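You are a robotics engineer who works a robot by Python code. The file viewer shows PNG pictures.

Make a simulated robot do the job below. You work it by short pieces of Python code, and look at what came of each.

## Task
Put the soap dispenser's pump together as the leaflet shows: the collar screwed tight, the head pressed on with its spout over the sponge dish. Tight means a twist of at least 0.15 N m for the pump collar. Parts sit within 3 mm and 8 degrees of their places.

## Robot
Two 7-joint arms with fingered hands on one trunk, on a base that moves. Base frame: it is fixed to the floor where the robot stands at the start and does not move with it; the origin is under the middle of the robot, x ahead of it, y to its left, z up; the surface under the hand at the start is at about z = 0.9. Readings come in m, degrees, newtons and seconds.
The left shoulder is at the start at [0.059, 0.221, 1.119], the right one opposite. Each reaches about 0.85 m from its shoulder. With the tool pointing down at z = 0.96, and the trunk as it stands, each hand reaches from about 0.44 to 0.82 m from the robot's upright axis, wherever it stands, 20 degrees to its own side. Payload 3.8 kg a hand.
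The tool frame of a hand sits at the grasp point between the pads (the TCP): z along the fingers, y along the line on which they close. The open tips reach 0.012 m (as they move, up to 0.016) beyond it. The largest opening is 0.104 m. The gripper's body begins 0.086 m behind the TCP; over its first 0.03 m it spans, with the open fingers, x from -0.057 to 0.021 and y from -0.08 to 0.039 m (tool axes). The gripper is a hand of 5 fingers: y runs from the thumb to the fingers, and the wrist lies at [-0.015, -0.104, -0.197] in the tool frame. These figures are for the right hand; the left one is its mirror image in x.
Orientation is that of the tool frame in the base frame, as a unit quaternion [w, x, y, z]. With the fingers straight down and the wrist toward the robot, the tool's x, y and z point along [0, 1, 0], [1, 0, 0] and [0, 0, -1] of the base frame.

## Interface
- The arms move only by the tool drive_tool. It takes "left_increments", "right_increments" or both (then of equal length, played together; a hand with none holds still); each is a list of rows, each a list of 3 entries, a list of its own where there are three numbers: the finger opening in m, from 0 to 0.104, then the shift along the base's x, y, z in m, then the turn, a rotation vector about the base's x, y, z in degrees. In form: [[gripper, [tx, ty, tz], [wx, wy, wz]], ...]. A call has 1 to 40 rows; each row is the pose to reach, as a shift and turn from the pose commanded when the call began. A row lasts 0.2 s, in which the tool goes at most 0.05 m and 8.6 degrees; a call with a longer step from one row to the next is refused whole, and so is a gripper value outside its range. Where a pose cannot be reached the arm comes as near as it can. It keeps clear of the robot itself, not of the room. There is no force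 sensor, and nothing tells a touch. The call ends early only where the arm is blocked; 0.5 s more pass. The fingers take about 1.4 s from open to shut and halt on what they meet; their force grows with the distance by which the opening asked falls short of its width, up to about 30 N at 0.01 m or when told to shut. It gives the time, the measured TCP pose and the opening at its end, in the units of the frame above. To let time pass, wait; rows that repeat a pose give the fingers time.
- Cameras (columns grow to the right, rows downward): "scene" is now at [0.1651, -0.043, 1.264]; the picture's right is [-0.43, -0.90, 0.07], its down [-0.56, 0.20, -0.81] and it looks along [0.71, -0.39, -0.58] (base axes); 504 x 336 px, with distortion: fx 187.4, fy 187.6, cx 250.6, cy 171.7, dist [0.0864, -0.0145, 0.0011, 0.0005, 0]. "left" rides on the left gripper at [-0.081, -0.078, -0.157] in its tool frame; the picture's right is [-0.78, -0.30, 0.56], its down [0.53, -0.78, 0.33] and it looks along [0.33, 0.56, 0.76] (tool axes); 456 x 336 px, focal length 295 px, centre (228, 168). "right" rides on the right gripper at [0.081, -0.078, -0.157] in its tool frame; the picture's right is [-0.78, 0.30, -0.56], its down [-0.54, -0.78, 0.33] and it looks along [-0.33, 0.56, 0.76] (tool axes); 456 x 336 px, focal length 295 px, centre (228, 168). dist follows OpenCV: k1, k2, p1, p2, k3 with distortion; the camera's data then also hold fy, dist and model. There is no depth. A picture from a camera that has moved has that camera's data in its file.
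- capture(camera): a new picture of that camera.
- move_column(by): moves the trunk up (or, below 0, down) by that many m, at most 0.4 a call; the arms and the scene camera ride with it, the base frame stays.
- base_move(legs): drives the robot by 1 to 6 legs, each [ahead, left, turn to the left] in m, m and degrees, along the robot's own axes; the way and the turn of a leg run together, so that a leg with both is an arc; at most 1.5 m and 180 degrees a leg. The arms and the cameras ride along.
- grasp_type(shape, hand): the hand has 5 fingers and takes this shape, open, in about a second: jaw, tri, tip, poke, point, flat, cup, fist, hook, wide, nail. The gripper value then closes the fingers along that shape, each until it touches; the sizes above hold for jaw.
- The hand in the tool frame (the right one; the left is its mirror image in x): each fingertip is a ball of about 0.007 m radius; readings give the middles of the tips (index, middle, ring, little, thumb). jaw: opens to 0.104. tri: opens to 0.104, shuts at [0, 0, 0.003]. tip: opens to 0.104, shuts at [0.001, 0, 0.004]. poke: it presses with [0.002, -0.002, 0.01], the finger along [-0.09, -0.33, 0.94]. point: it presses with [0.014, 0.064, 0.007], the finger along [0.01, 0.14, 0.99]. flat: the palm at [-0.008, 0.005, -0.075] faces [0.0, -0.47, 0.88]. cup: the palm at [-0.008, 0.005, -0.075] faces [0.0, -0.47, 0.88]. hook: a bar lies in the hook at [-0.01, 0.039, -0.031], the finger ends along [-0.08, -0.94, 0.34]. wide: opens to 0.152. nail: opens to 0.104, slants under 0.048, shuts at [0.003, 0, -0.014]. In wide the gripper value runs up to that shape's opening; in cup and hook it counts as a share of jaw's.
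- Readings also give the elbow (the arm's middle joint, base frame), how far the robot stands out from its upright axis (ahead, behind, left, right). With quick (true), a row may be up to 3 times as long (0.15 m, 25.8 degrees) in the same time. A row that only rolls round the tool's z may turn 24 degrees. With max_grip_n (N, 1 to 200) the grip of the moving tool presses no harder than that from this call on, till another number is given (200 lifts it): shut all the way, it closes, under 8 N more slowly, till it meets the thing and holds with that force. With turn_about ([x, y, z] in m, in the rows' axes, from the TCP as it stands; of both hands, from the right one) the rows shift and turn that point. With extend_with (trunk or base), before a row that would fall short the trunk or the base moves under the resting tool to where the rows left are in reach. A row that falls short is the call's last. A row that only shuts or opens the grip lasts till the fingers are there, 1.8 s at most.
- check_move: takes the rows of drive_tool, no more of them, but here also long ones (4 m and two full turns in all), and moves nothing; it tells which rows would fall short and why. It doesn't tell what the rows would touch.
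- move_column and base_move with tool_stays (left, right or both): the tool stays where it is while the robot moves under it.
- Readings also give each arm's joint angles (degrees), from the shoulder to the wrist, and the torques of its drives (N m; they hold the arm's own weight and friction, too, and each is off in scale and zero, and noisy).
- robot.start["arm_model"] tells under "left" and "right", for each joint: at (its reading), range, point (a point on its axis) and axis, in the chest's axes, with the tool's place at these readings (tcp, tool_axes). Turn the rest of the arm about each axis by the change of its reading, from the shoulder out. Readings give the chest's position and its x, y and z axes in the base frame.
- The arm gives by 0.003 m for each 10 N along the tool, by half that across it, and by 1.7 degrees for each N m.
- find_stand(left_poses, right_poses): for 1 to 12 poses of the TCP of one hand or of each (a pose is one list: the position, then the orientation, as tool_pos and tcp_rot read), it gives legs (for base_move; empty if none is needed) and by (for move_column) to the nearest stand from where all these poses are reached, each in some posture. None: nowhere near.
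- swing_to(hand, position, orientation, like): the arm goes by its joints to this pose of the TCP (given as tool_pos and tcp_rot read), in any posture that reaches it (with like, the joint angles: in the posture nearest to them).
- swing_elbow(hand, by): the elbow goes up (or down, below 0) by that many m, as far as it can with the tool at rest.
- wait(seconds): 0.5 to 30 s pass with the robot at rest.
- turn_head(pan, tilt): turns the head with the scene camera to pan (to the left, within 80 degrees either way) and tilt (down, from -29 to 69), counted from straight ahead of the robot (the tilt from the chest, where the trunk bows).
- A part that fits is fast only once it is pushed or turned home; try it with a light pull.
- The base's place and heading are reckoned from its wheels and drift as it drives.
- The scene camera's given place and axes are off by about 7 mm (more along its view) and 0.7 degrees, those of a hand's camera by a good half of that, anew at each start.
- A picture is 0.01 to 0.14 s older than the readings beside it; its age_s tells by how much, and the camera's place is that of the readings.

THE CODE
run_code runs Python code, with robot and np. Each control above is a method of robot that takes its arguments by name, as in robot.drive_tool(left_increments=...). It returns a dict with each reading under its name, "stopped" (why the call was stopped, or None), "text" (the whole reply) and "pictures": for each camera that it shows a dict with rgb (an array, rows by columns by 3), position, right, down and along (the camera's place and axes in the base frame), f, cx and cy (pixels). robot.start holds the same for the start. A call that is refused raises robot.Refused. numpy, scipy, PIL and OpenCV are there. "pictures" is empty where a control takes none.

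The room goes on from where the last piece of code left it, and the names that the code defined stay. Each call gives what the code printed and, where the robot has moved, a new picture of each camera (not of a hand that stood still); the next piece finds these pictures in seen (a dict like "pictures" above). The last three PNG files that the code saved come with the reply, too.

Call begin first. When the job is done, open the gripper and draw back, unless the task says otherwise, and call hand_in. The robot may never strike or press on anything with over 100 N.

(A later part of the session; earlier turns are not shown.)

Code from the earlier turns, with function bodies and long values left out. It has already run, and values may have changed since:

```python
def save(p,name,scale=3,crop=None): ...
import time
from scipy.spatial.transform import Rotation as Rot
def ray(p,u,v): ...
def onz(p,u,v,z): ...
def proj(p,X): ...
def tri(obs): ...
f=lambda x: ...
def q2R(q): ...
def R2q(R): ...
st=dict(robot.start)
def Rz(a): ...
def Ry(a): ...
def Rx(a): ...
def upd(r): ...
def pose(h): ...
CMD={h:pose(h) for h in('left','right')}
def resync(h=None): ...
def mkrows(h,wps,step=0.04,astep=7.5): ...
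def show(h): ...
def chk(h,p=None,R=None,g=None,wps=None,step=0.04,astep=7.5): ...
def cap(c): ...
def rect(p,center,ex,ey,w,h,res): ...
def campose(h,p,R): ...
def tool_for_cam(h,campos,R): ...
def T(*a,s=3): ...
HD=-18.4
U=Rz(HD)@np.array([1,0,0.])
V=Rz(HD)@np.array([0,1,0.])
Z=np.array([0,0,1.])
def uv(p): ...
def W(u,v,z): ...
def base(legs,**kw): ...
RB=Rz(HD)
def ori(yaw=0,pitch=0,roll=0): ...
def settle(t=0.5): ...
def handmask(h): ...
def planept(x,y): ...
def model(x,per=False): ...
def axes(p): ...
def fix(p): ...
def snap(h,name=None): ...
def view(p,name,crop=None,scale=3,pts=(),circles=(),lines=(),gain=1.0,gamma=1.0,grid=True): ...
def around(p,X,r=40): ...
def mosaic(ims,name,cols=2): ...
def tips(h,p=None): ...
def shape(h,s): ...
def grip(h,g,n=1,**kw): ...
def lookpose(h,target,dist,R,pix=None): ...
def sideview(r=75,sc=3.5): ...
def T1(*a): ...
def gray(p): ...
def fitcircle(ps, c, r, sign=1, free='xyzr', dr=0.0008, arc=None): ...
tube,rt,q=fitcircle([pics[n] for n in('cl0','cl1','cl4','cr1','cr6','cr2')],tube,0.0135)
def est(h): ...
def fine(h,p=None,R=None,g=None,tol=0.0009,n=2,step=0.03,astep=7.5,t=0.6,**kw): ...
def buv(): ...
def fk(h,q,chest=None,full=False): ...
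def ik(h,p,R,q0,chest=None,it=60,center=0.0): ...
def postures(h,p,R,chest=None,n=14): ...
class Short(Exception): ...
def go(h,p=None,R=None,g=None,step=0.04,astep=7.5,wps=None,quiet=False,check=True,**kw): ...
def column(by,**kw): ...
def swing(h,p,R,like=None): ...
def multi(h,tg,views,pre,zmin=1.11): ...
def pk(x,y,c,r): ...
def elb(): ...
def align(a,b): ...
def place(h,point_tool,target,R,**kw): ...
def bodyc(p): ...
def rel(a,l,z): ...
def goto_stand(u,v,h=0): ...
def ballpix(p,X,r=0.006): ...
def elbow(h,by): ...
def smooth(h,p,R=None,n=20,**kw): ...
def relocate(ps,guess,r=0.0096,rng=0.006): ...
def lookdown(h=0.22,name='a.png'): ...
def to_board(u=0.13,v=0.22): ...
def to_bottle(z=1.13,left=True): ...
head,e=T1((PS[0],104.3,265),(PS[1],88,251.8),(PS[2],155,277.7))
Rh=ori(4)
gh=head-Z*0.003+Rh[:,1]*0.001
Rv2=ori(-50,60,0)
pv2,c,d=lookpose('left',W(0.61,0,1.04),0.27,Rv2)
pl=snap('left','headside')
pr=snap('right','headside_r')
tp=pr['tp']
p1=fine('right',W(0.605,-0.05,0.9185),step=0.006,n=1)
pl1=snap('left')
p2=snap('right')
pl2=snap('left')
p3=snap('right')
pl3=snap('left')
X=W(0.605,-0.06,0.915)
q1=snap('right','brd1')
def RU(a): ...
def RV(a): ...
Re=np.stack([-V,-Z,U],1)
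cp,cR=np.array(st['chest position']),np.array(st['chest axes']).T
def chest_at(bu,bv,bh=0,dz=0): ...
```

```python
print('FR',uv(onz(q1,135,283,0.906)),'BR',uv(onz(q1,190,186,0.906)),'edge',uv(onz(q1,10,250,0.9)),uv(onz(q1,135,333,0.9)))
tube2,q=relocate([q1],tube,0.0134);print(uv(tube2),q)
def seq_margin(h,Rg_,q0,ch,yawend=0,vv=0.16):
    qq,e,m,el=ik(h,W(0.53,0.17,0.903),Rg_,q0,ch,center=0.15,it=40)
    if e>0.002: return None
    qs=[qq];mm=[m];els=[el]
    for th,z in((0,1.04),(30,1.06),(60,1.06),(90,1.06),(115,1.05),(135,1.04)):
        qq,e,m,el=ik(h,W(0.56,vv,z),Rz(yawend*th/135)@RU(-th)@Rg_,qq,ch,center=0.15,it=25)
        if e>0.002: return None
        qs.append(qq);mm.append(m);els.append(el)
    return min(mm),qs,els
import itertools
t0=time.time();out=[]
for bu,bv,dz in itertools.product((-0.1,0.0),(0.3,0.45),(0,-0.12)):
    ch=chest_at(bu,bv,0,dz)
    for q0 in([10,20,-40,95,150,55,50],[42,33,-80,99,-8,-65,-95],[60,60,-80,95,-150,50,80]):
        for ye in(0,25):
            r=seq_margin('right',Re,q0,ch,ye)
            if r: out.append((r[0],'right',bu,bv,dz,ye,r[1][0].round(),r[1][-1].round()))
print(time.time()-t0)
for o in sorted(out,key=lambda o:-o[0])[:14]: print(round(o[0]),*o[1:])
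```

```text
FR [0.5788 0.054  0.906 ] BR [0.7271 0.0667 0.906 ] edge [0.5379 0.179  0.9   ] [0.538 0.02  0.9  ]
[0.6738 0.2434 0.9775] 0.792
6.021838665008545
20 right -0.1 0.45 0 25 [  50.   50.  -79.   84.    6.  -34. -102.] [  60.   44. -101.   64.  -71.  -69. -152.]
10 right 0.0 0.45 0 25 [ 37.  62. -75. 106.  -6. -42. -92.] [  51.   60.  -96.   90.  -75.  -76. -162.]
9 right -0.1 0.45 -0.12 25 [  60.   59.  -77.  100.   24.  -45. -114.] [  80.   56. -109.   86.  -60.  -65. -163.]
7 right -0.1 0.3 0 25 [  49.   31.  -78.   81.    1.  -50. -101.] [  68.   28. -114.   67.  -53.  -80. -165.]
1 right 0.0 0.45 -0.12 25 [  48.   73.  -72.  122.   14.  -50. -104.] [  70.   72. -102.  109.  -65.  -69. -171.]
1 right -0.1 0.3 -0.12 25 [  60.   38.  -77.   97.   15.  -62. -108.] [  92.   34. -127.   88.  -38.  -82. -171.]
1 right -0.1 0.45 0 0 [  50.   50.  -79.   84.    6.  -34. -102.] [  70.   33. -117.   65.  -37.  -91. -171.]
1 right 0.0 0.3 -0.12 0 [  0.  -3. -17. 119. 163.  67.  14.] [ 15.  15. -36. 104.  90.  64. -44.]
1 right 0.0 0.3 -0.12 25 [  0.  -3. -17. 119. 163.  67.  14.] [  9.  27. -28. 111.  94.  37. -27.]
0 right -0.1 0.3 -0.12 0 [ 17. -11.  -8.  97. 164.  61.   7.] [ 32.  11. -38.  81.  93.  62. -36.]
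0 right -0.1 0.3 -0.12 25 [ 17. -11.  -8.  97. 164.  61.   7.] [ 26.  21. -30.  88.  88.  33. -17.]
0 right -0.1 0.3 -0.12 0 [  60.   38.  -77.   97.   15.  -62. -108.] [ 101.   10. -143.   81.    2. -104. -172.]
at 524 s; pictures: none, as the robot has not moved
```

```python
def seq2(q0,ch,yaw,P_=(0.59,0.12)):
    qq,e,m,el=ik('right',W(0.53,0.17,0.903),Re,q0,ch,center=0.15,it=40)
    if e>0.002: return None
    qs=[qq];mm=[m];els=[el]
    for yw,th,z in((0,0,1.0),(yaw/2,10,1.05),(yaw,30,1.06),(yaw,60,1.06),(yaw,90,1.06),(yaw,115,1.05),(yaw,135,1.04),(yaw,90,1.2)):
        qq,e,m,el=ik('right',W(*P_,z),Rz(yw)@RU(-th)@Re,qq,ch,center=0.15,it=25)
        if e>0.002: return None
        qs.append(qq);mm.append(m);els.append(el)
    return min(mm),qs,els,mm
out=[]
for bu,bv,dz,yaw in itertools.product((-0.04,0.03),(0.22,0.32),(0,0.08),(30,45,60)):
    r=seq2([42,33,-80,99,-8,-65,-95],chest_at(bu,bv,0,dz),yaw)
    if r: out.append((r[0],bu,bv,dz,yaw,np.round(r[3]),r[1][0].round(),r[1][-2].round(),uv(r[2][-2])))
for o in sorted(out,key=lambda o:-o[0])[:10]: print(round(o[0]),*o[1:])
```

```text
35 0.03 0.32 0.08 60 [50. 41. 37. 39. 48. 53. 44. 40. 35.] [ 31.  39. -78.  94. -20. -53. -87.] [  40.   41.  -80.   54. -124.  -68. -117.] [ 0.202  -0.0661  1.1816]
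26 -0.04 0.22 0.08 60 [41. 50. 44. 33. 46. 53. 54. 26. 28.] [ 39.  18. -79.  72. -15. -53. -91.] [  50.   17.  -92.   28. -114.  -69. -115.] [ 0.1943 -0.0531  1.1758]
20 -0.04 0.32 0.08 45 [56. 57. 47. 39. 44. 43. 42. 41. 20.] [ 38.  33. -78.  81. -14. -46. -90.] [  47.   30.  -88.   43. -103.  -67. -129.] [ 0.1693 -0.0197  1.1799]
20 0.03 0.22 0.08 60 [47. 46. 37. 36. 42. 43. 43. 41. 20.] [ 32.  24. -80.  86. -21. -61. -89.] [  43.   34.  -87.   60. -113.  -65. -131.] [ 0.2228 -0.1373  1.1762]
19 -0.04 0.22 0 60 [47. 51. 36. 19. 38. 41. 44. 44. 22.] [ 44.  24. -79.  88.  -6. -63. -97.] [  56.   34.  -90.   60. -108.  -57. -128.] [ 0.1883 -0.1377  1.1362]
17 0.03 0.32 0.08 45 [50. 41. 35. 39. 40. 38. 34. 31. 17.] [ 31.  39. -78.  94. -20. -53. -87.] [  39.   43.  -84.   67. -103.  -69. -141.] [ 0.1927 -0.0771  1.1845]
14 -0.04 0.22 0.08 45 [41. 50. 49. 41. 40. 34. 31. 31. 14.] [ 39.  18. -79.  72. -15. -53. -91.] [  49.   22.  -94.   46.  -93.  -67. -141.] [ 0.186  -0.0806  1.1764]
13 -0.04 0.32 0 60 [48. 46. 25. 13. 43. 59. 47. 43. 36.] [ 43.  40. -78.  96.  -4. -55. -97.] [  52.   41.  -82.   55. -121.  -60. -113.] [ 0.1663 -0.0669  1.1372]
13 0.03 0.22 0 60 [42. 36. 29. 24. 33. 34. 33. 32. 13.] [ 37.  29. -79. 102. -12. -71. -95.] [  50.   45.  -89.   81. -105.  -58. -140.] [ 0.2193 -0.1853  1.1387]
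13 -0.04 0.32 0 45 [48. 46. 36. 26. 35. 34. 33. 31. 13.] [ 43.  40. -78.  96.  -4. -55. -97.] [  54.   45.  -90.   68.  -94.  -61. -141.] [ 0.1604 -0.0814  1.1473]
at 524 s; pictures: none, as the robot has not moved
```

```python
home=dict(FR=onz(q1,135,283,0.906),BR=onz(q1,190,186,0.906),tube=tube2.copy())
go('right',rel(0.48,-0.22,1.14),ori(0,10),quiet=True)
goto_stand(0.03,0.29)
column(0.07)
shape('left','tri');grip('left',0.055)
print(chk('left',tube2+Z*0.06,ori(0)))
for q,m,el in postures('left',tube2-Z*0.01,ori(0))[:3]: print(q.round(),round(m),uv(el))
print(st['left_joint angles'])
```

```text
base [0.1154, 0.2708, -19.2] [0.538, 0.35, 0.581, 0.563]
[  0.024    0.2934 -19.2   ]
chest [0.0901, 0.2816, 1.3614] [0.944, -0.33, -0.0024] [-0.429, 0.028]
tri 0.0954 [[-0.0082, 0.0562, 0.0047], [0.0087, 0.0509, 0.0041], [0.0247, -0.0057, -0.0602], [0.0368, -0.007, -0.0651], [-0.0003, -0.0582, 0.0012]]
left grip 0.0549 [[-0.0081, 0.0349, 0.0037], [0.0095, 0.0346, 0.0044], [0.0261, -0.0067, -0.0553], [0.0361, -0.0078, -0.062], [-0.0002, -0.0351, 0.0027]] None
every row is in reach
[ 68. -13. -81.  20.  41. -47.  50.] 10 [0.2974 0.4169 1.2614]
[  74.  -14. -109.   20. -113.   43. -126.] 9 [0.3014 0.4161 1.2732]
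[ 65. -14. -66.  20.  27. -48.  47.] 9 [0.2943 0.415  1.2555]
[37.4, 99.2, -44.2, 131.0, 58.4, -9.8, 34.2]
at 534 s; pictures: scene, right, left
```

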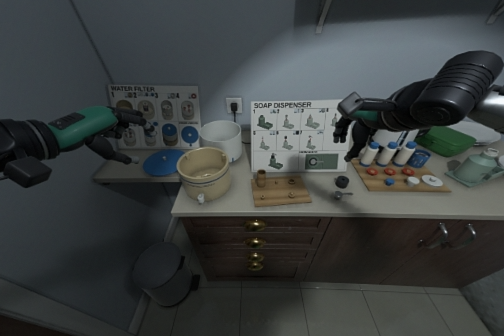

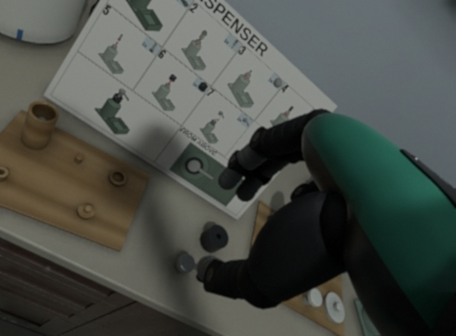

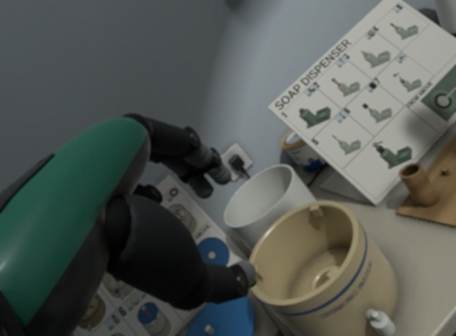

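```python
column(-0.09)
Rl=ori(-10,0)
go('left',W(0.60,0.30,1.12),ori(-10,10));settle();a=snap('left')
p=fine('left',tube2+Z*0.045,Rl,n=1)
tube3,q=relocate([a,p],tube2,0.0134);print(uv(tube3),q,uv(tube3-tube2))
view(p,'a.png',(150,120,456,336),4,circles=[(tube3,0.0134)],gamma=0.7)
```

```text
chest [0.0996, 0.2783, 1.2673] [0.9433, -0.3297, -0.0383] [-0.339, 0.118]
left t 538.2 pos [0.6645 0.0961 1.1204] err mm [0.5 0.8 0.4] rot err [-0.1 -0.3  0.1] grip 0.0551 q [66.2, 21.0, -54.3, 97.6, 30.0, -85.5, 46.6]
left t 543.5 at [0.6721 0.244  1.0217] err [-1.7  0.6 -0.9] [ 0.1 -0.2  0.1] grip 0.0551 q [70.1, 0.9, -57.5, 55.9, 31.2, -71.3, 37.1]
[0.6728 0.2424 0.9775] 0.742 [-0.001  -0.0009  0.    ]
at 543 s; pictures: scene, right, left, a.png
```

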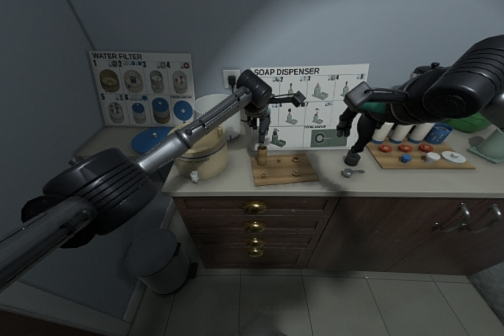

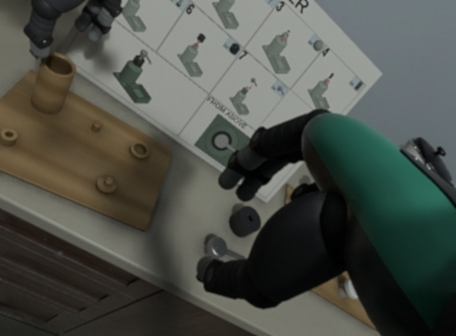

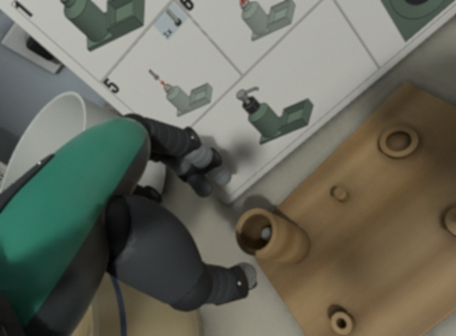

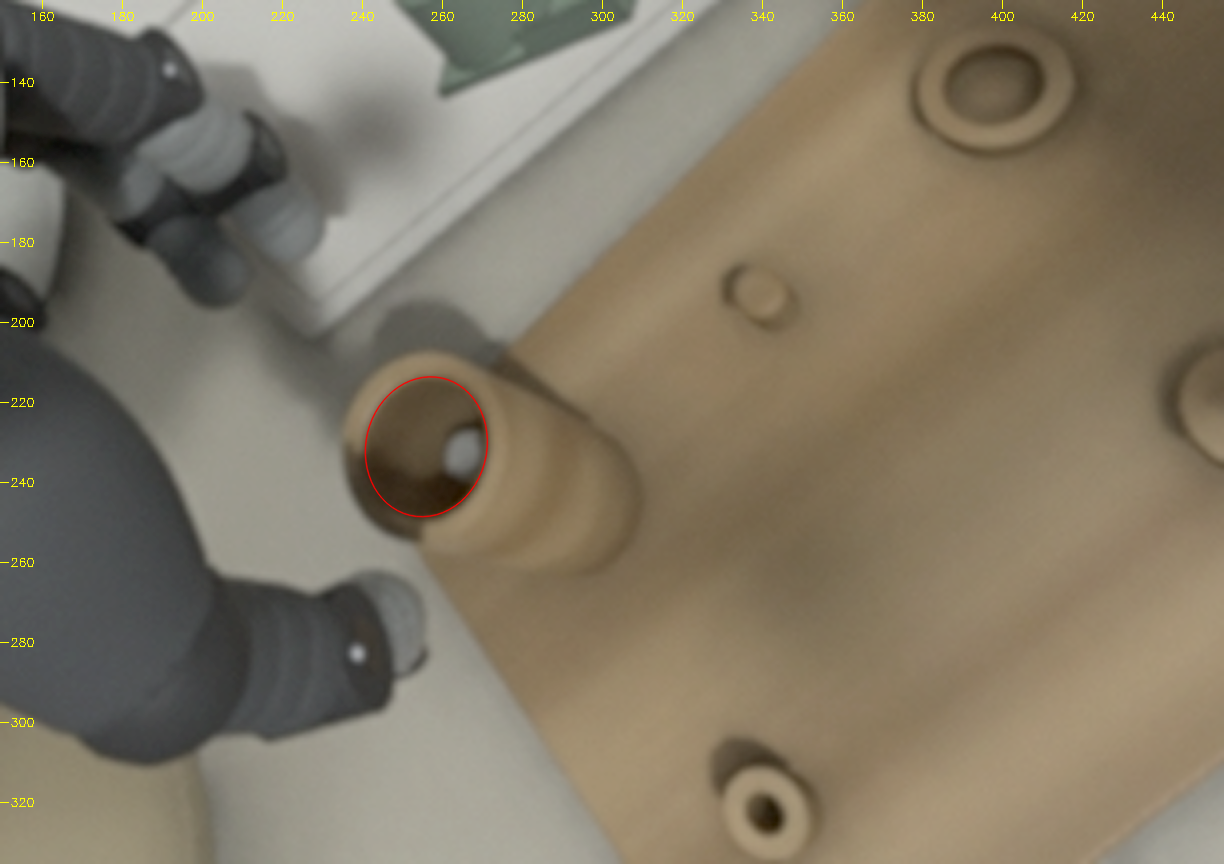

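```python
fine('left',tube3-Z*0.011+Rl[:,1]*0.001,Rl,step=0.012,n=1)
grip('left',0.0,1,max_grip_n=12);settle()
go('left',CMD['left'][0]-U*0.07,step=0.007);settle()
pr=snap('right');pl=snap('left')
view(pr,'a.png',(0,30,260,336),4,gamma=0.7)
```

```text
left t 546.7 at [0.6739 0.2425 0.9665] err [ 0.2  0.3 -0. ] [ 0.1 -0.2 -0.4] grip 0.0551 q [66.2, -0.5, -58.8, 51.5, 28.9, -64.8, 37.0]
left grip 0.0278 [[-0.0087, 0.0205, 0.0043], [0.0091, 0.0198, 0.0041], [0.0248, -0.0071, -0.0608], [0.0361, -0.0069, -0.0667], [-0.0011, -0.0229, 0.0037]] None
left t 551.5 pos [0.6499 0.04   0.9673] err mm [0.6 0.7 0.8] rot err [ 0.2 -0.3 -0.3] grip 0.0275 q [59.5, 9.2, -62.0, 76.7, 25.9, -75.0, 47.3]
at 552 s; pictures: scene, left, a.png
```

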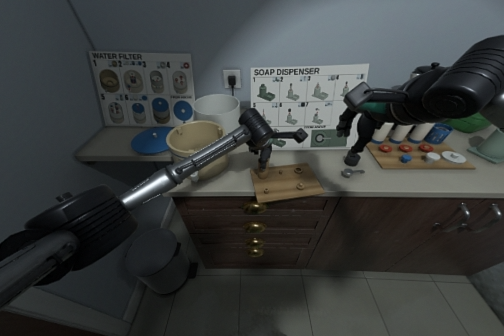

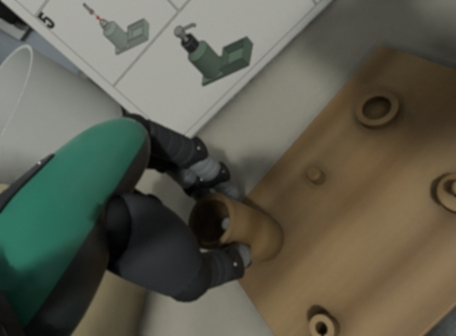

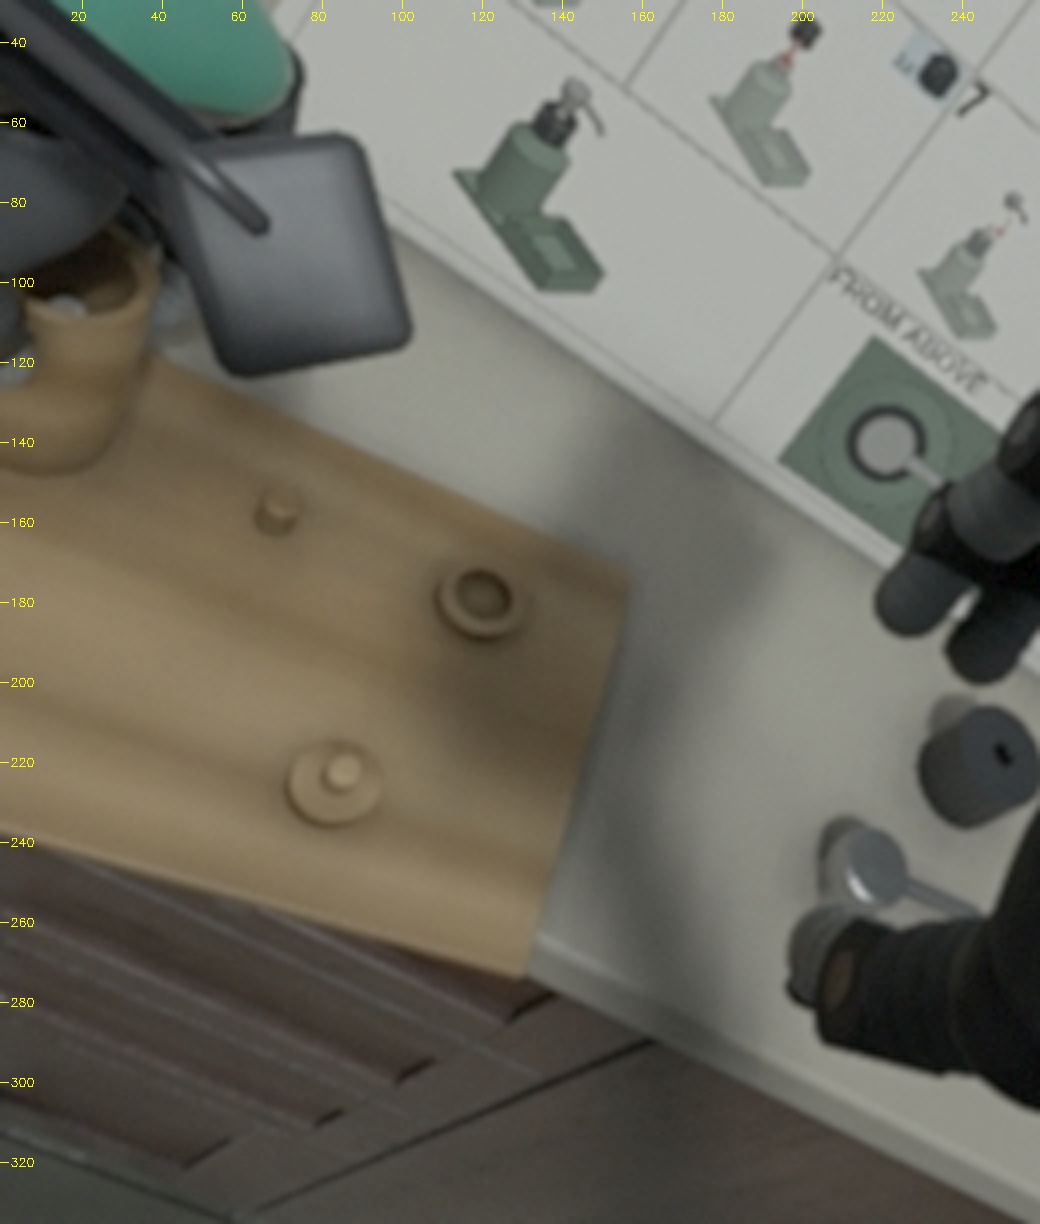

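```python
def boardpose(p,FR,BR):
    a=onz(p,*FR,0.906);c=onz(p,*BR,0.906);d=uv(c-a);ang=np.degrees(np.arctan2(d[1],d[0]))
    Rb_=RB@Rz(ang);print('FR',uv(a),'BR',uv(c),'ang',ang,'depth',np.linalg.norm(d),'center',uv(a+Rb_@[0.0745,0.11,0]),'front mid',uv(a+Rb_@[0,0.11,0]))
    return a,ang
a,ang=boardpose(pr,(131.3,273.3),(158,172))
print('front edge pt',uv(onz(pr,0,236.5,0.906)))
print('counter top edge',uv(onz(pr,135,264,0.9)),uv(onz(pr,258,324,0.9)),'lower',uv(onz(pr,135,273,0.87)),uv(onz(pr,256,335,0.87)))
```

```text
FR [0.523  0.0482 0.906 ] BR [0.6728 0.072  0.906 ] ang 8.999377443755574 depth 0.15166738424727522 center [0.5794 0.1685 0.906 ] front mid [0.5058 0.1569 0.906 ]
front edge pt [0.5029 0.1842 0.906 ]
counter top edge [0.5371 0.047  0.9   ] [ 0.5345 -0.1571  0.9   ] lower [0.5383 0.0342 0.87  ] [ 0.5297 -0.1804  0.87  ]
at 552 s; pictures: none, as the robot has not moved
```

```python
go('left',CMD['left'][0]-U*0.010,Rz(-6)@CMD['left'][1],step=0.002,astep=1.2);settle()
pr=snap('right')
view(pr,'a.png',(0,130,260,336),4,gamma=0.7)
```

```text
left t 553.5 pos [0.6392 0.0421 0.966 ] err mm [-0.7 -0.4 -0.5] rot err [-0.2  0.   0.2] grip 0.0275 q [58.4, 11.7, -61.6, 80.3, 28.8, -73.3, 42.4]
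at 554 s; pictures: scene, left, a.png
```

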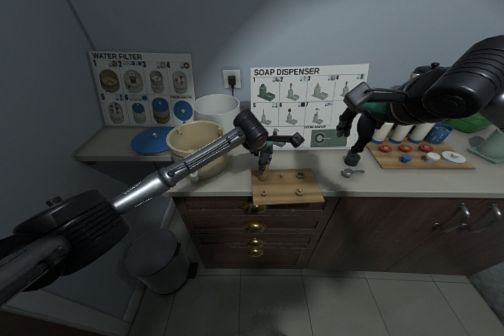

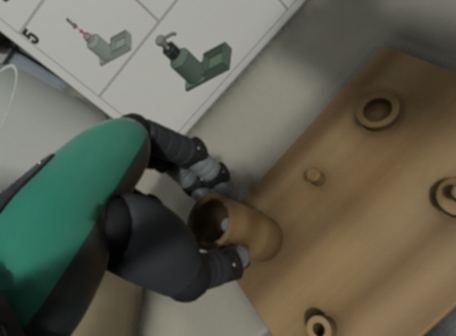

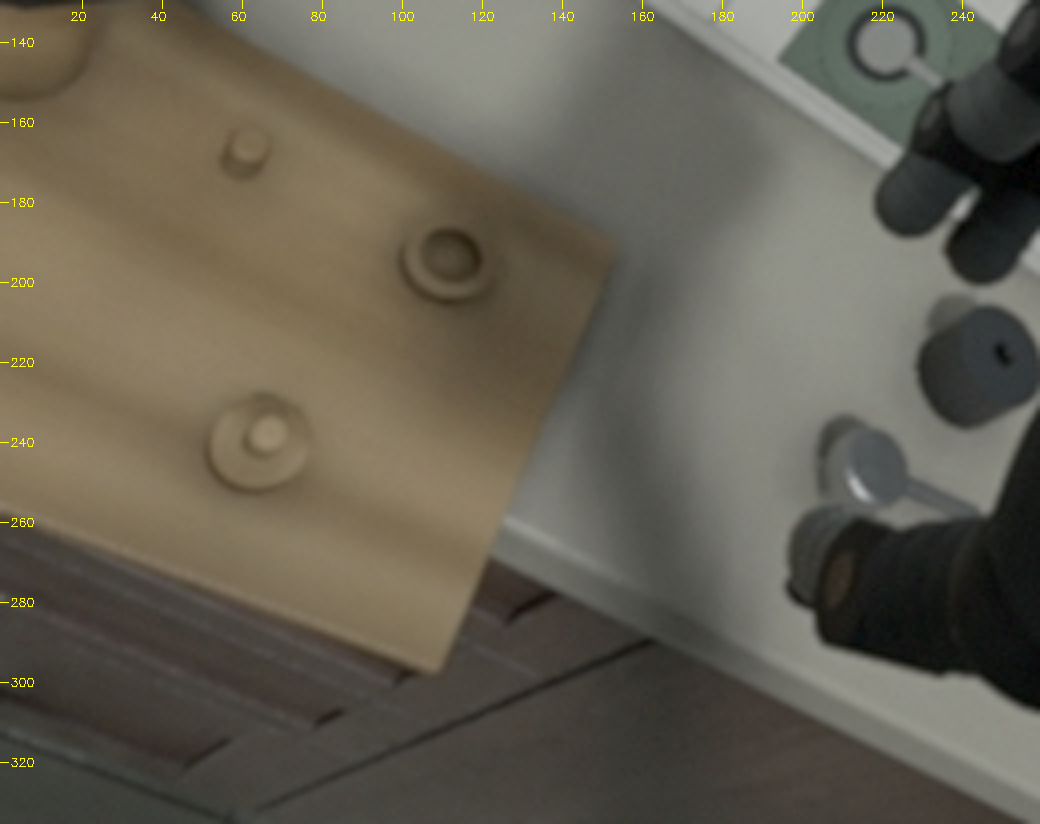

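```python
a,ang=boardpose(pr,(109.5,297),(154,190));print('front edge pt',uv(onz(pr,0,256.5,0.906)))
grip('left',0.055,2);pr2=snap('right');print(np.abs(pr2['rgb'][200:,:160].astype(int)-pr['rgb'][200:,:160]).mean())
go('left',CMD['left'][0]+Z*0.06,step=0.02)
go('left',W(0.52,0.42,1.14),ori(-40,25));grip('left',0.0)
pl=snap('left');view(pl,'a.png',None,2.5,gamma=0.7)
```

```text
FR [0.4906 0.0601 0.906 ] BR [0.6413 0.0658 0.906 ] ang 2.152393281683902 depth 0.15077653577654637 center [0.5609 0.1728 0.906 ] front mid [0.4865 0.17   0.906 ]
front edge pt [0.4866 0.1729 0.906 ]
left grip 0.0549 [[-0.0084, 0.0334, 0.0039], [0.0086, 0.0342, 0.0035], [0.0249, -0.0072, -0.0562], [0.0369, -0.0079, -0.0621], [0.0003, -0.0357, 0.0033]] None
1.8682751225490195
left t 556.9 pos [0.6399 0.043  1.0284] err mm [0.  0.5 1.9] rot err [-0.4  0.  -0.1] grip 0.0549 q [63.5, 11.6, -59.3, 83.0, 32.9, -79.7, 41.6]
left t 558.6 pos [0.6238 0.2332 1.1418] err mm [-2.2 -1.2  1.8] rot err [-0.   0.2 -0.2] grip 0.0549 q [44.0, 62.7, -34.4, 124.5, 66.9, -48.9, 12.9]
left grip 0.0001 [[-0.0087, 0.0039, 0.0043], [0.0084, 0.0026, 0.0047], [0.0249, -0.0072, -0.0562], [0.0369, -0.0079, -0.0621], [0.0, -0.0066, 0.003]] None
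at 561 s; pictures: scene, left, a.png
```

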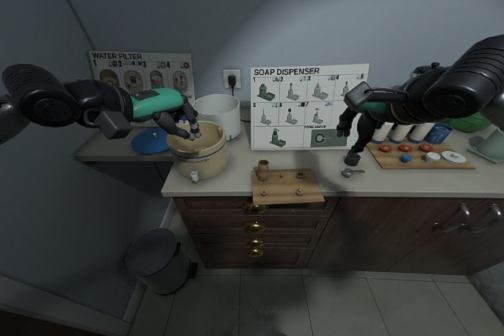

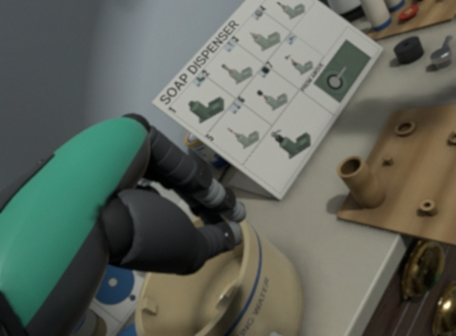

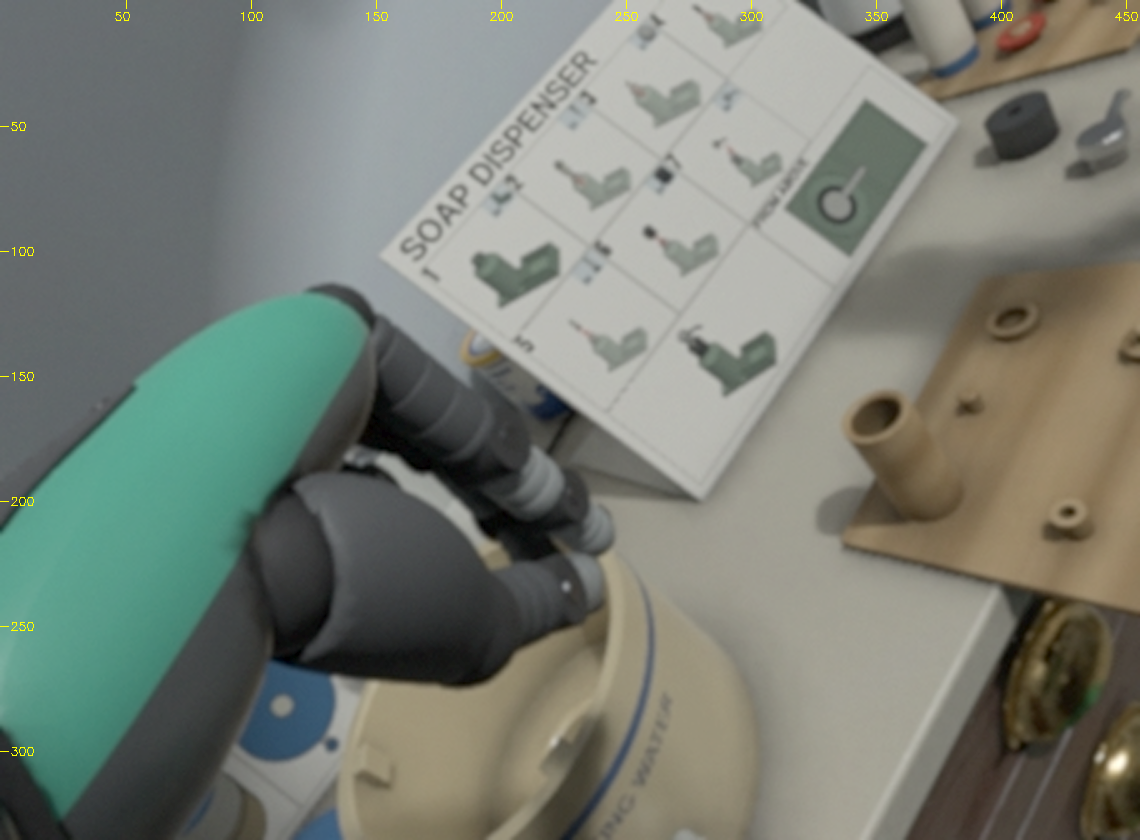

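```python
column(0.06)
shape('right','jaw');grip('right',0.04)
Re2=Rz(2)@Re
pt=W(0.45,0.12,1.16)
q,e,m,el=ik('right',pt,Re2,[31,39,-78,94,-20,-53,-87],center=0.15);print(q.round(),e,m,uv(el))
swing('right',pt,Re2,q)
def pourR(th,yaw=52): return Rz(yaw)@RU(-th)@Re
print(chk('right',wps=[(W(0.44,0.165,0.903),Re2,None),(W(0.515,0.165,0.903),Re2,None),(W(0.515,0.165,0.98),Re2,None),(W(0.56,0.13,1.05),pourR(10,25),None),(W(0.615,0.09,1.06),pourR(40),None),(W(0.615,0.09,1.06),pourR(90),None),(W(0.615,0.09,1.03),pourR(135),None)],astep=8.5,step=0.05))
print(st['chest position'])
```

```text
chest [0.091, 0.2813, 1.3297] [0.9439, -0.33, -0.0096] [-0.399, 0.058]
jaw 0.0972 [[0.0053, 0.0569, 0.0032], [-0.0101, 0.0581, 0.0037], [-0.0274, 0.0496, 0.0017], [-0.0433, 0.0505, -0.0152], [0.0001, -0.0587, 0.0024]]
right grip 0.039 [[0.0057, 0.0256, 0.0041], [-0.0108, 0.0269, 0.004], [-0.0271, 0.0282, 0.0005], [-0.043, 0.0301, -0.0117], [-0.0002, -0.0265, 0.0032]] None
[  53.   67.  -69.  144.   19.  -80. -103.] 0.03380628349484267 0.0 [ 0.1483 -0.1847  1.2515]
Traceback (most recent call last):
  File "code94", line 7, in <module>
    swing('right',pt,Re2,q)
    ~~~~~^^^^^^^^^^^^^^^^^^
  File "code35", line 7, in swing
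    r=upd(robot.swing_to(**kw));settle();resync(h);print('swing err',pose(h)[0]-p);show(h)
          ~~~~~~~~~~~~~~^^^^^^
Refused: it found no way there; nothing moved
at 565 s; pictures: scene, right, left
```

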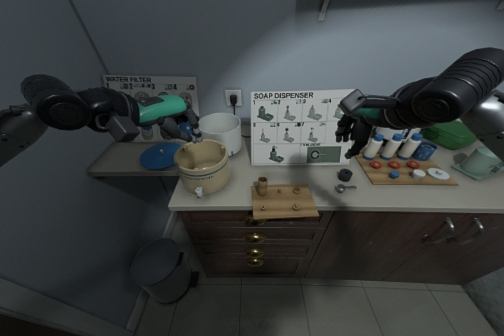

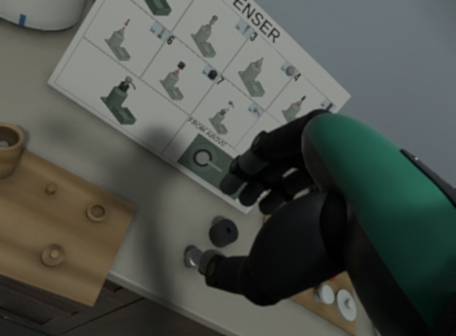

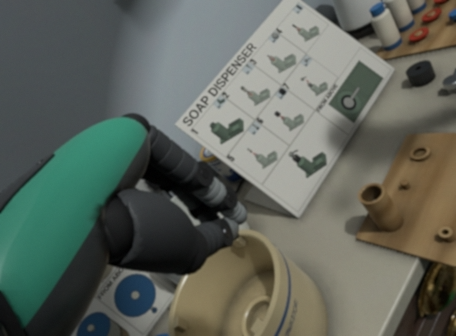

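```python
pt=W(0.60,0.08,1.15)
q,e,m,el=ik('right',pt,Re2,[31,39,-78,94,-20,-53,-87],center=0.15);print(q.round(),e,m,uv(el),st['right_joint angles'])
swing('right',pt,Re2,q)
def pourR(th,yaw=52): return Rz(yaw)@RU(-th)@Re
for q0,(p_,R_) in [(st['right_joint angles'],(W(0.44,0.165,0.903),Re2)),(st['right_joint angles'],(W(0.44,0.165,1.0),Re2))]:
    q,e,m,el=ik('right',p_,R_,q0,center=0.15);print(q.round(),e,m,uv(el))
print(chk('right',wps=[(W(0.50,0.08,1.02),Re2,None),(W(0.44,0.10,0.97),Re2,None),(W(0.44,0.165,0.903),Re2,None),(W(0.515,0.165,0.903),Re2,None),(W(0.515,0.165,0.98),Re2,None),(W(0.56,0.13,1.05),pourR(10,25),None),(W(0.615,0.09,1.06),pourR(40),None),(W(0.615,0.09,1.06),pourR(90),None),(W(0.615,0.09,1.03),pourR(135),None)],astep=8.5,step=0.05))
```

```text
[  65.   59.  -75.  117.   29.  -61. -114.] 3.4937562425596677e-16 26.853373153073377 [ 0.1915 -0.1645  1.2626] [34.9, 52.0, -21.7, 127.3, 39.7, -88.4, 41.0]
swing err [-0.0005  0.0008 -0.0016]
right t 568.9 pos [ 0.5941 -0.1127  1.1484] err mm [0. 0. 0.] rot err [0. 0. 0.] grip 0.0398 q [64.8, 59.4, -73.8, 117.5, 29.1, -61.7, -114.5]
[ 24.  45. -80. 113. -24. -64. -89.] 2.8315496225529936e-16 31.457289029937158 [ 0.1281 -0.1134  1.1225]
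[ 33.  51. -80. 129. -13. -74. -95.] 4.968022088503814e-16 14.740583100300967 [ 0.1476 -0.1374  1.1587]
every row is in reach
at 569 s; pictures: scene, right
```

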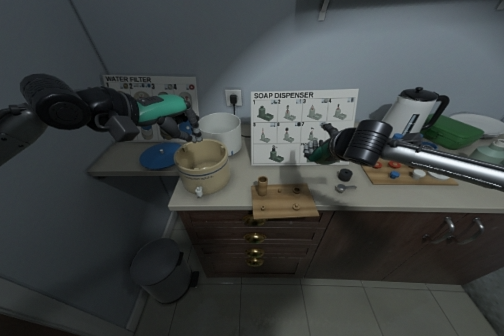

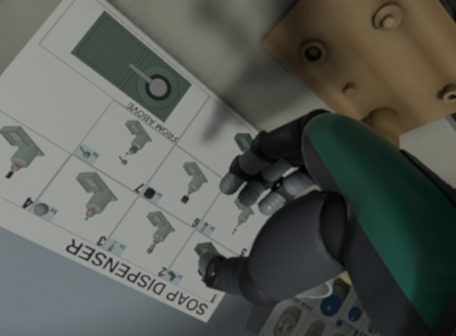

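```python
go('right',wps=[(W(0.49,0.08,1.06),Re2,None),(W(0.45,0.11,0.99),Re2,None)])
pr=fine('right',W(0.455,0.165,0.903),Re2,n=1)
Rv3=ori(-65,35,0);pv3,c,d=lookpose('left',W(0.52,0.19,0.905),0.34,Rv3,(340,170));print(uv(pv3),uv(c),chk('left',pv3,Rv3))
view(pr,'a.png',None,2.5,gamma=0.7)
```

```text
right t 571.4 pos [ 0.4609 -0.0381  0.9933] err mm [-0.8 -0.4  3.3] rot err [-0.  -0.1 -0.4] grip 0.0398 q [39.6, 62.0, -85.8, 129.6, -11.2, -65.6, -89.2]
right t 574.6 at [0.4546 0.1644 0.9032] err [-0.4 -0.6  0.2] [-0.  -0.   0.1] grip 0.0398 q [35.0, 44.8, -90.2, 110.5, -20.8, -64.8, -83.3]
[0.5243 0.3432 0.9952] [0.3839 0.4485 1.079 ] every row is in reach
at 575 s; pictures: scene, right, a.png
```

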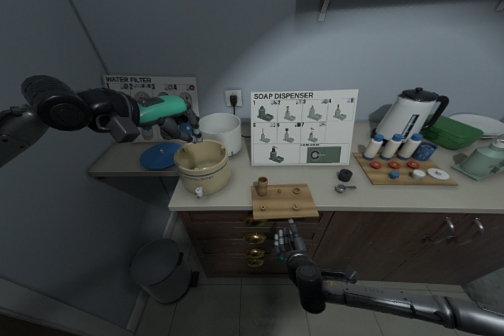

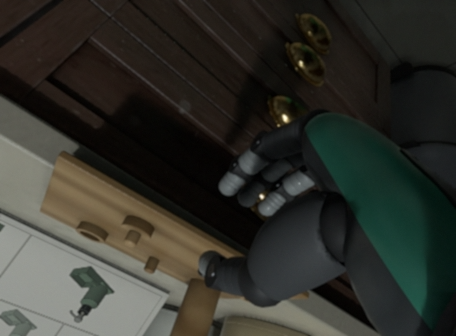

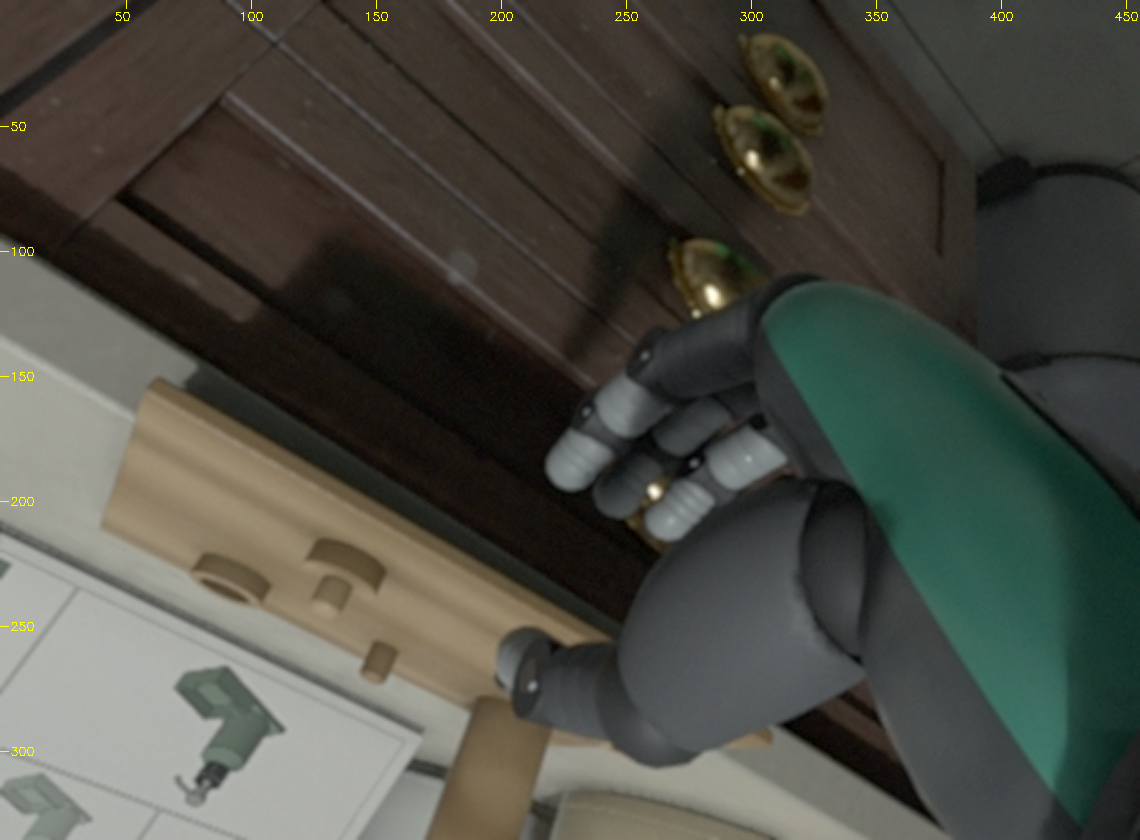

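```python
Rv3=ori(-65,35,0);pv3,c,d=lookpose('left',W(0.52,0.19,0.905),0.38,Rv3,(340,170));print(uv(pv3),uv(c))
go('left',pv3,Rv3)
pr=fine('right',W(0.516,0.165,0.903),Re2,step=0.012,n=1);pl=snap('left')
Rb_=RB@Rz(ang)
outline=[a+Rb_@np.array(x) for x in([0,0,0],[0.15,0,0],[0.15,0.22,0],[0,0.22,0],[0,0,0])]
tt=tips('right',pr)
mosaic([view(pr,None,(40,130,320,320),3,lines=[outline],gamma=0.7),view(pl,None,(250,60,456,260),3.5,lines=[outline],circles=[(t,0.007,'v') for t in tt],gamma=0.7)],'a.png')
```

```text
[0.5083 0.3736 1.0157] [0.3679 0.4789 1.0995]
left t 576.0 pos [0.5995 0.1972 1.0184] err mm [-0.7  3.2  2.7] rot err [ 0.   0.1 -0.3] grip 0.0001 q [19.5, 43.7, -31.5, 98.7, 105.3, -40.7, -63.7]
right t 578.4 at [0.5163 0.1656 0.9035] err [0.3 0.6 0.5] [-0.1 -0.1  0.1] grip 0.0398 q [39.5, 40.5, -87.4, 101.3, -14.4, -58.7, -86.7]
at 578 s; pictures: scene, right, left, a.png
```

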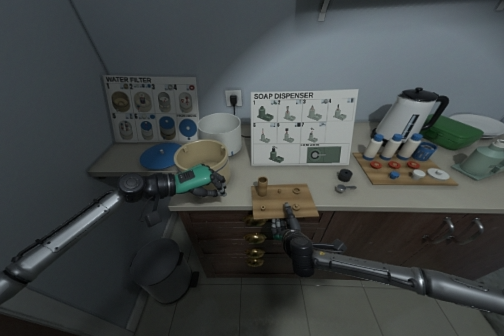

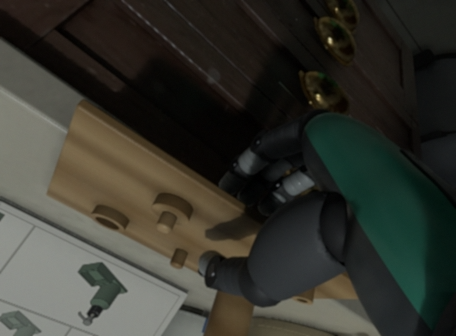

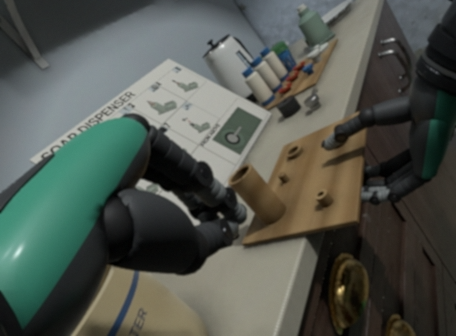

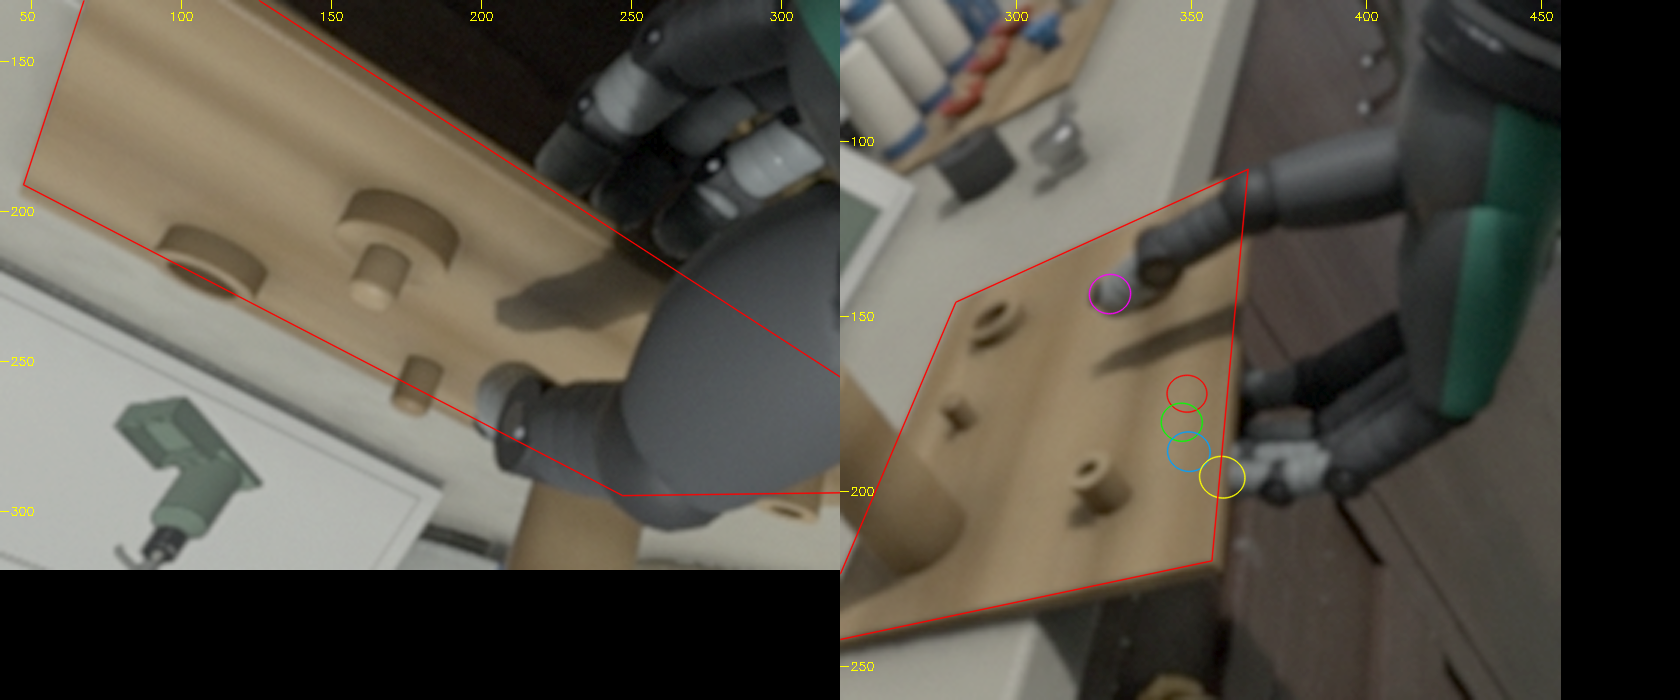

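```python
go('right',CMD['right'][0]+Z*0.001,quiet=True)
grip('right',0.012,2,max_grip_n=200);grip('right',0.0,2);settle();pr0=snap('right')
go('right',CMD['right'][0]+Z*0.015,step=0.004);settle();pr=snap('right');pl=snap('left');print(st['right_fingertips'],st['right_joint torques'])
mosaic([view(pr0,None,(20,80,320,336),1.8,gamma=0.7),view(pr,None,(20,80,320,336),1.8,gamma=0.7),view(pl,None,(210,60,456,290),2.2,gamma=0.7)],'a.png',3)
```

```text
right grip 0.0113 [[0.0061, 0.0127, 0.0043], [-0.0115, 0.0134, 0.0043], [-0.0281, 0.0136, 0.0019], [-0.0433, 0.0149, -0.0119], [0.0003, -0.0145, 0.0028]] None
right grip 0.0008 [[0.0058, 0.0072, 0.0038], [-0.0107, 0.0078, 0.0032], [-0.0271, 0.008, 0.0001], [-0.0431, 0.0071, -0.0121], [0.0, -0.0087, 0.0037]] None
right t 583.6 pos [ 0.5421 -0.0055  0.9181] err mm [ 0.4  0.8 -0.9] rot err [0.1 0.  0.3] grip 0.0009 q [40.5, 42.0, -86.8, 104.3, -12.4, -60.0, -88.4]
[[0.0053, 0.0088, 0.0045], [-0.0111, 0.0083, 0.0029], [-0.0281, 0.0072, -0.0009], [-0.0431, 0.0041, -0.0114], [0.0009, -0.0078, 0.0025]] [9.7, 0.6, 4.91, 3.49, -1.66, -0.07, 0.06]
at 584 s; pictures: scene, right, a.png
```

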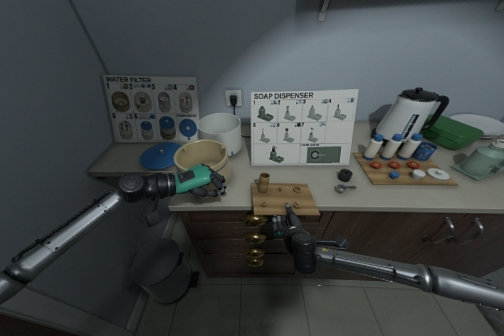

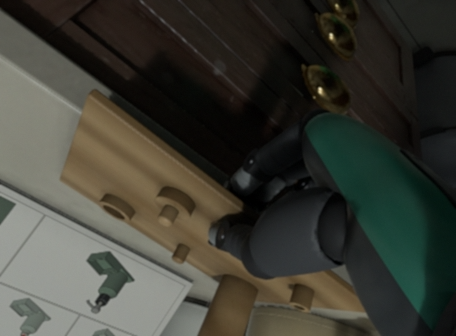

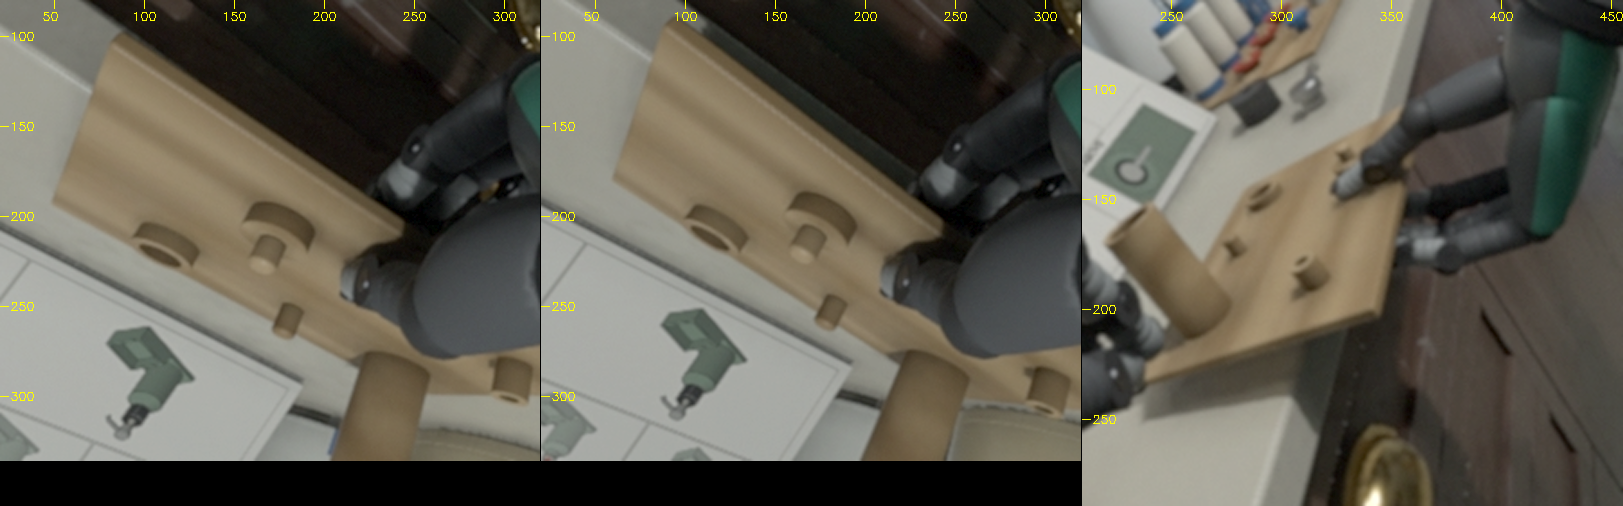

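```python
go('right',wps=[(W(0.52,0.165,0.96),None,None),(W(0.56,0.15,1.0),None,None)],step=0.012);settle();pr0=snap('right')
settle(3);pr=snap('right');pl=snap('left');print(st['right_fingertips'],st['right_joint torques'])
mosaic([view(pr0,None,(20,60,320,336),1.8,gamma=0.7),view(pr,None,(20,60,320,336),1.8,gamma=0.7),view(pl,None,(130,0,456,230),1.7,gamma=0.7)],'a.png',3)
```

```text
right t 586.8 pos [ 0.5774 -0.0322  0.9976] err mm [-1.3  2.2 -2.4] rot err [0.2 0.1 0.1] grip 0.0012 q [48.6, 46.2, -82.0, 110.1, 1.4, -61.4, -97.9]
[[0.0056, 0.0075, 0.0035], [-0.0111, 0.0083, 0.0029], [-0.0281, 0.0059, -0.0002], [-0.043, 0.003, -0.0142], [0.0002, -0.0092, 0.003]] [11.15, 1.19, 5.75, 2.82, -1.8, 0.1, 0.07]
at 590 s; pictures: scene, right, a.png
```

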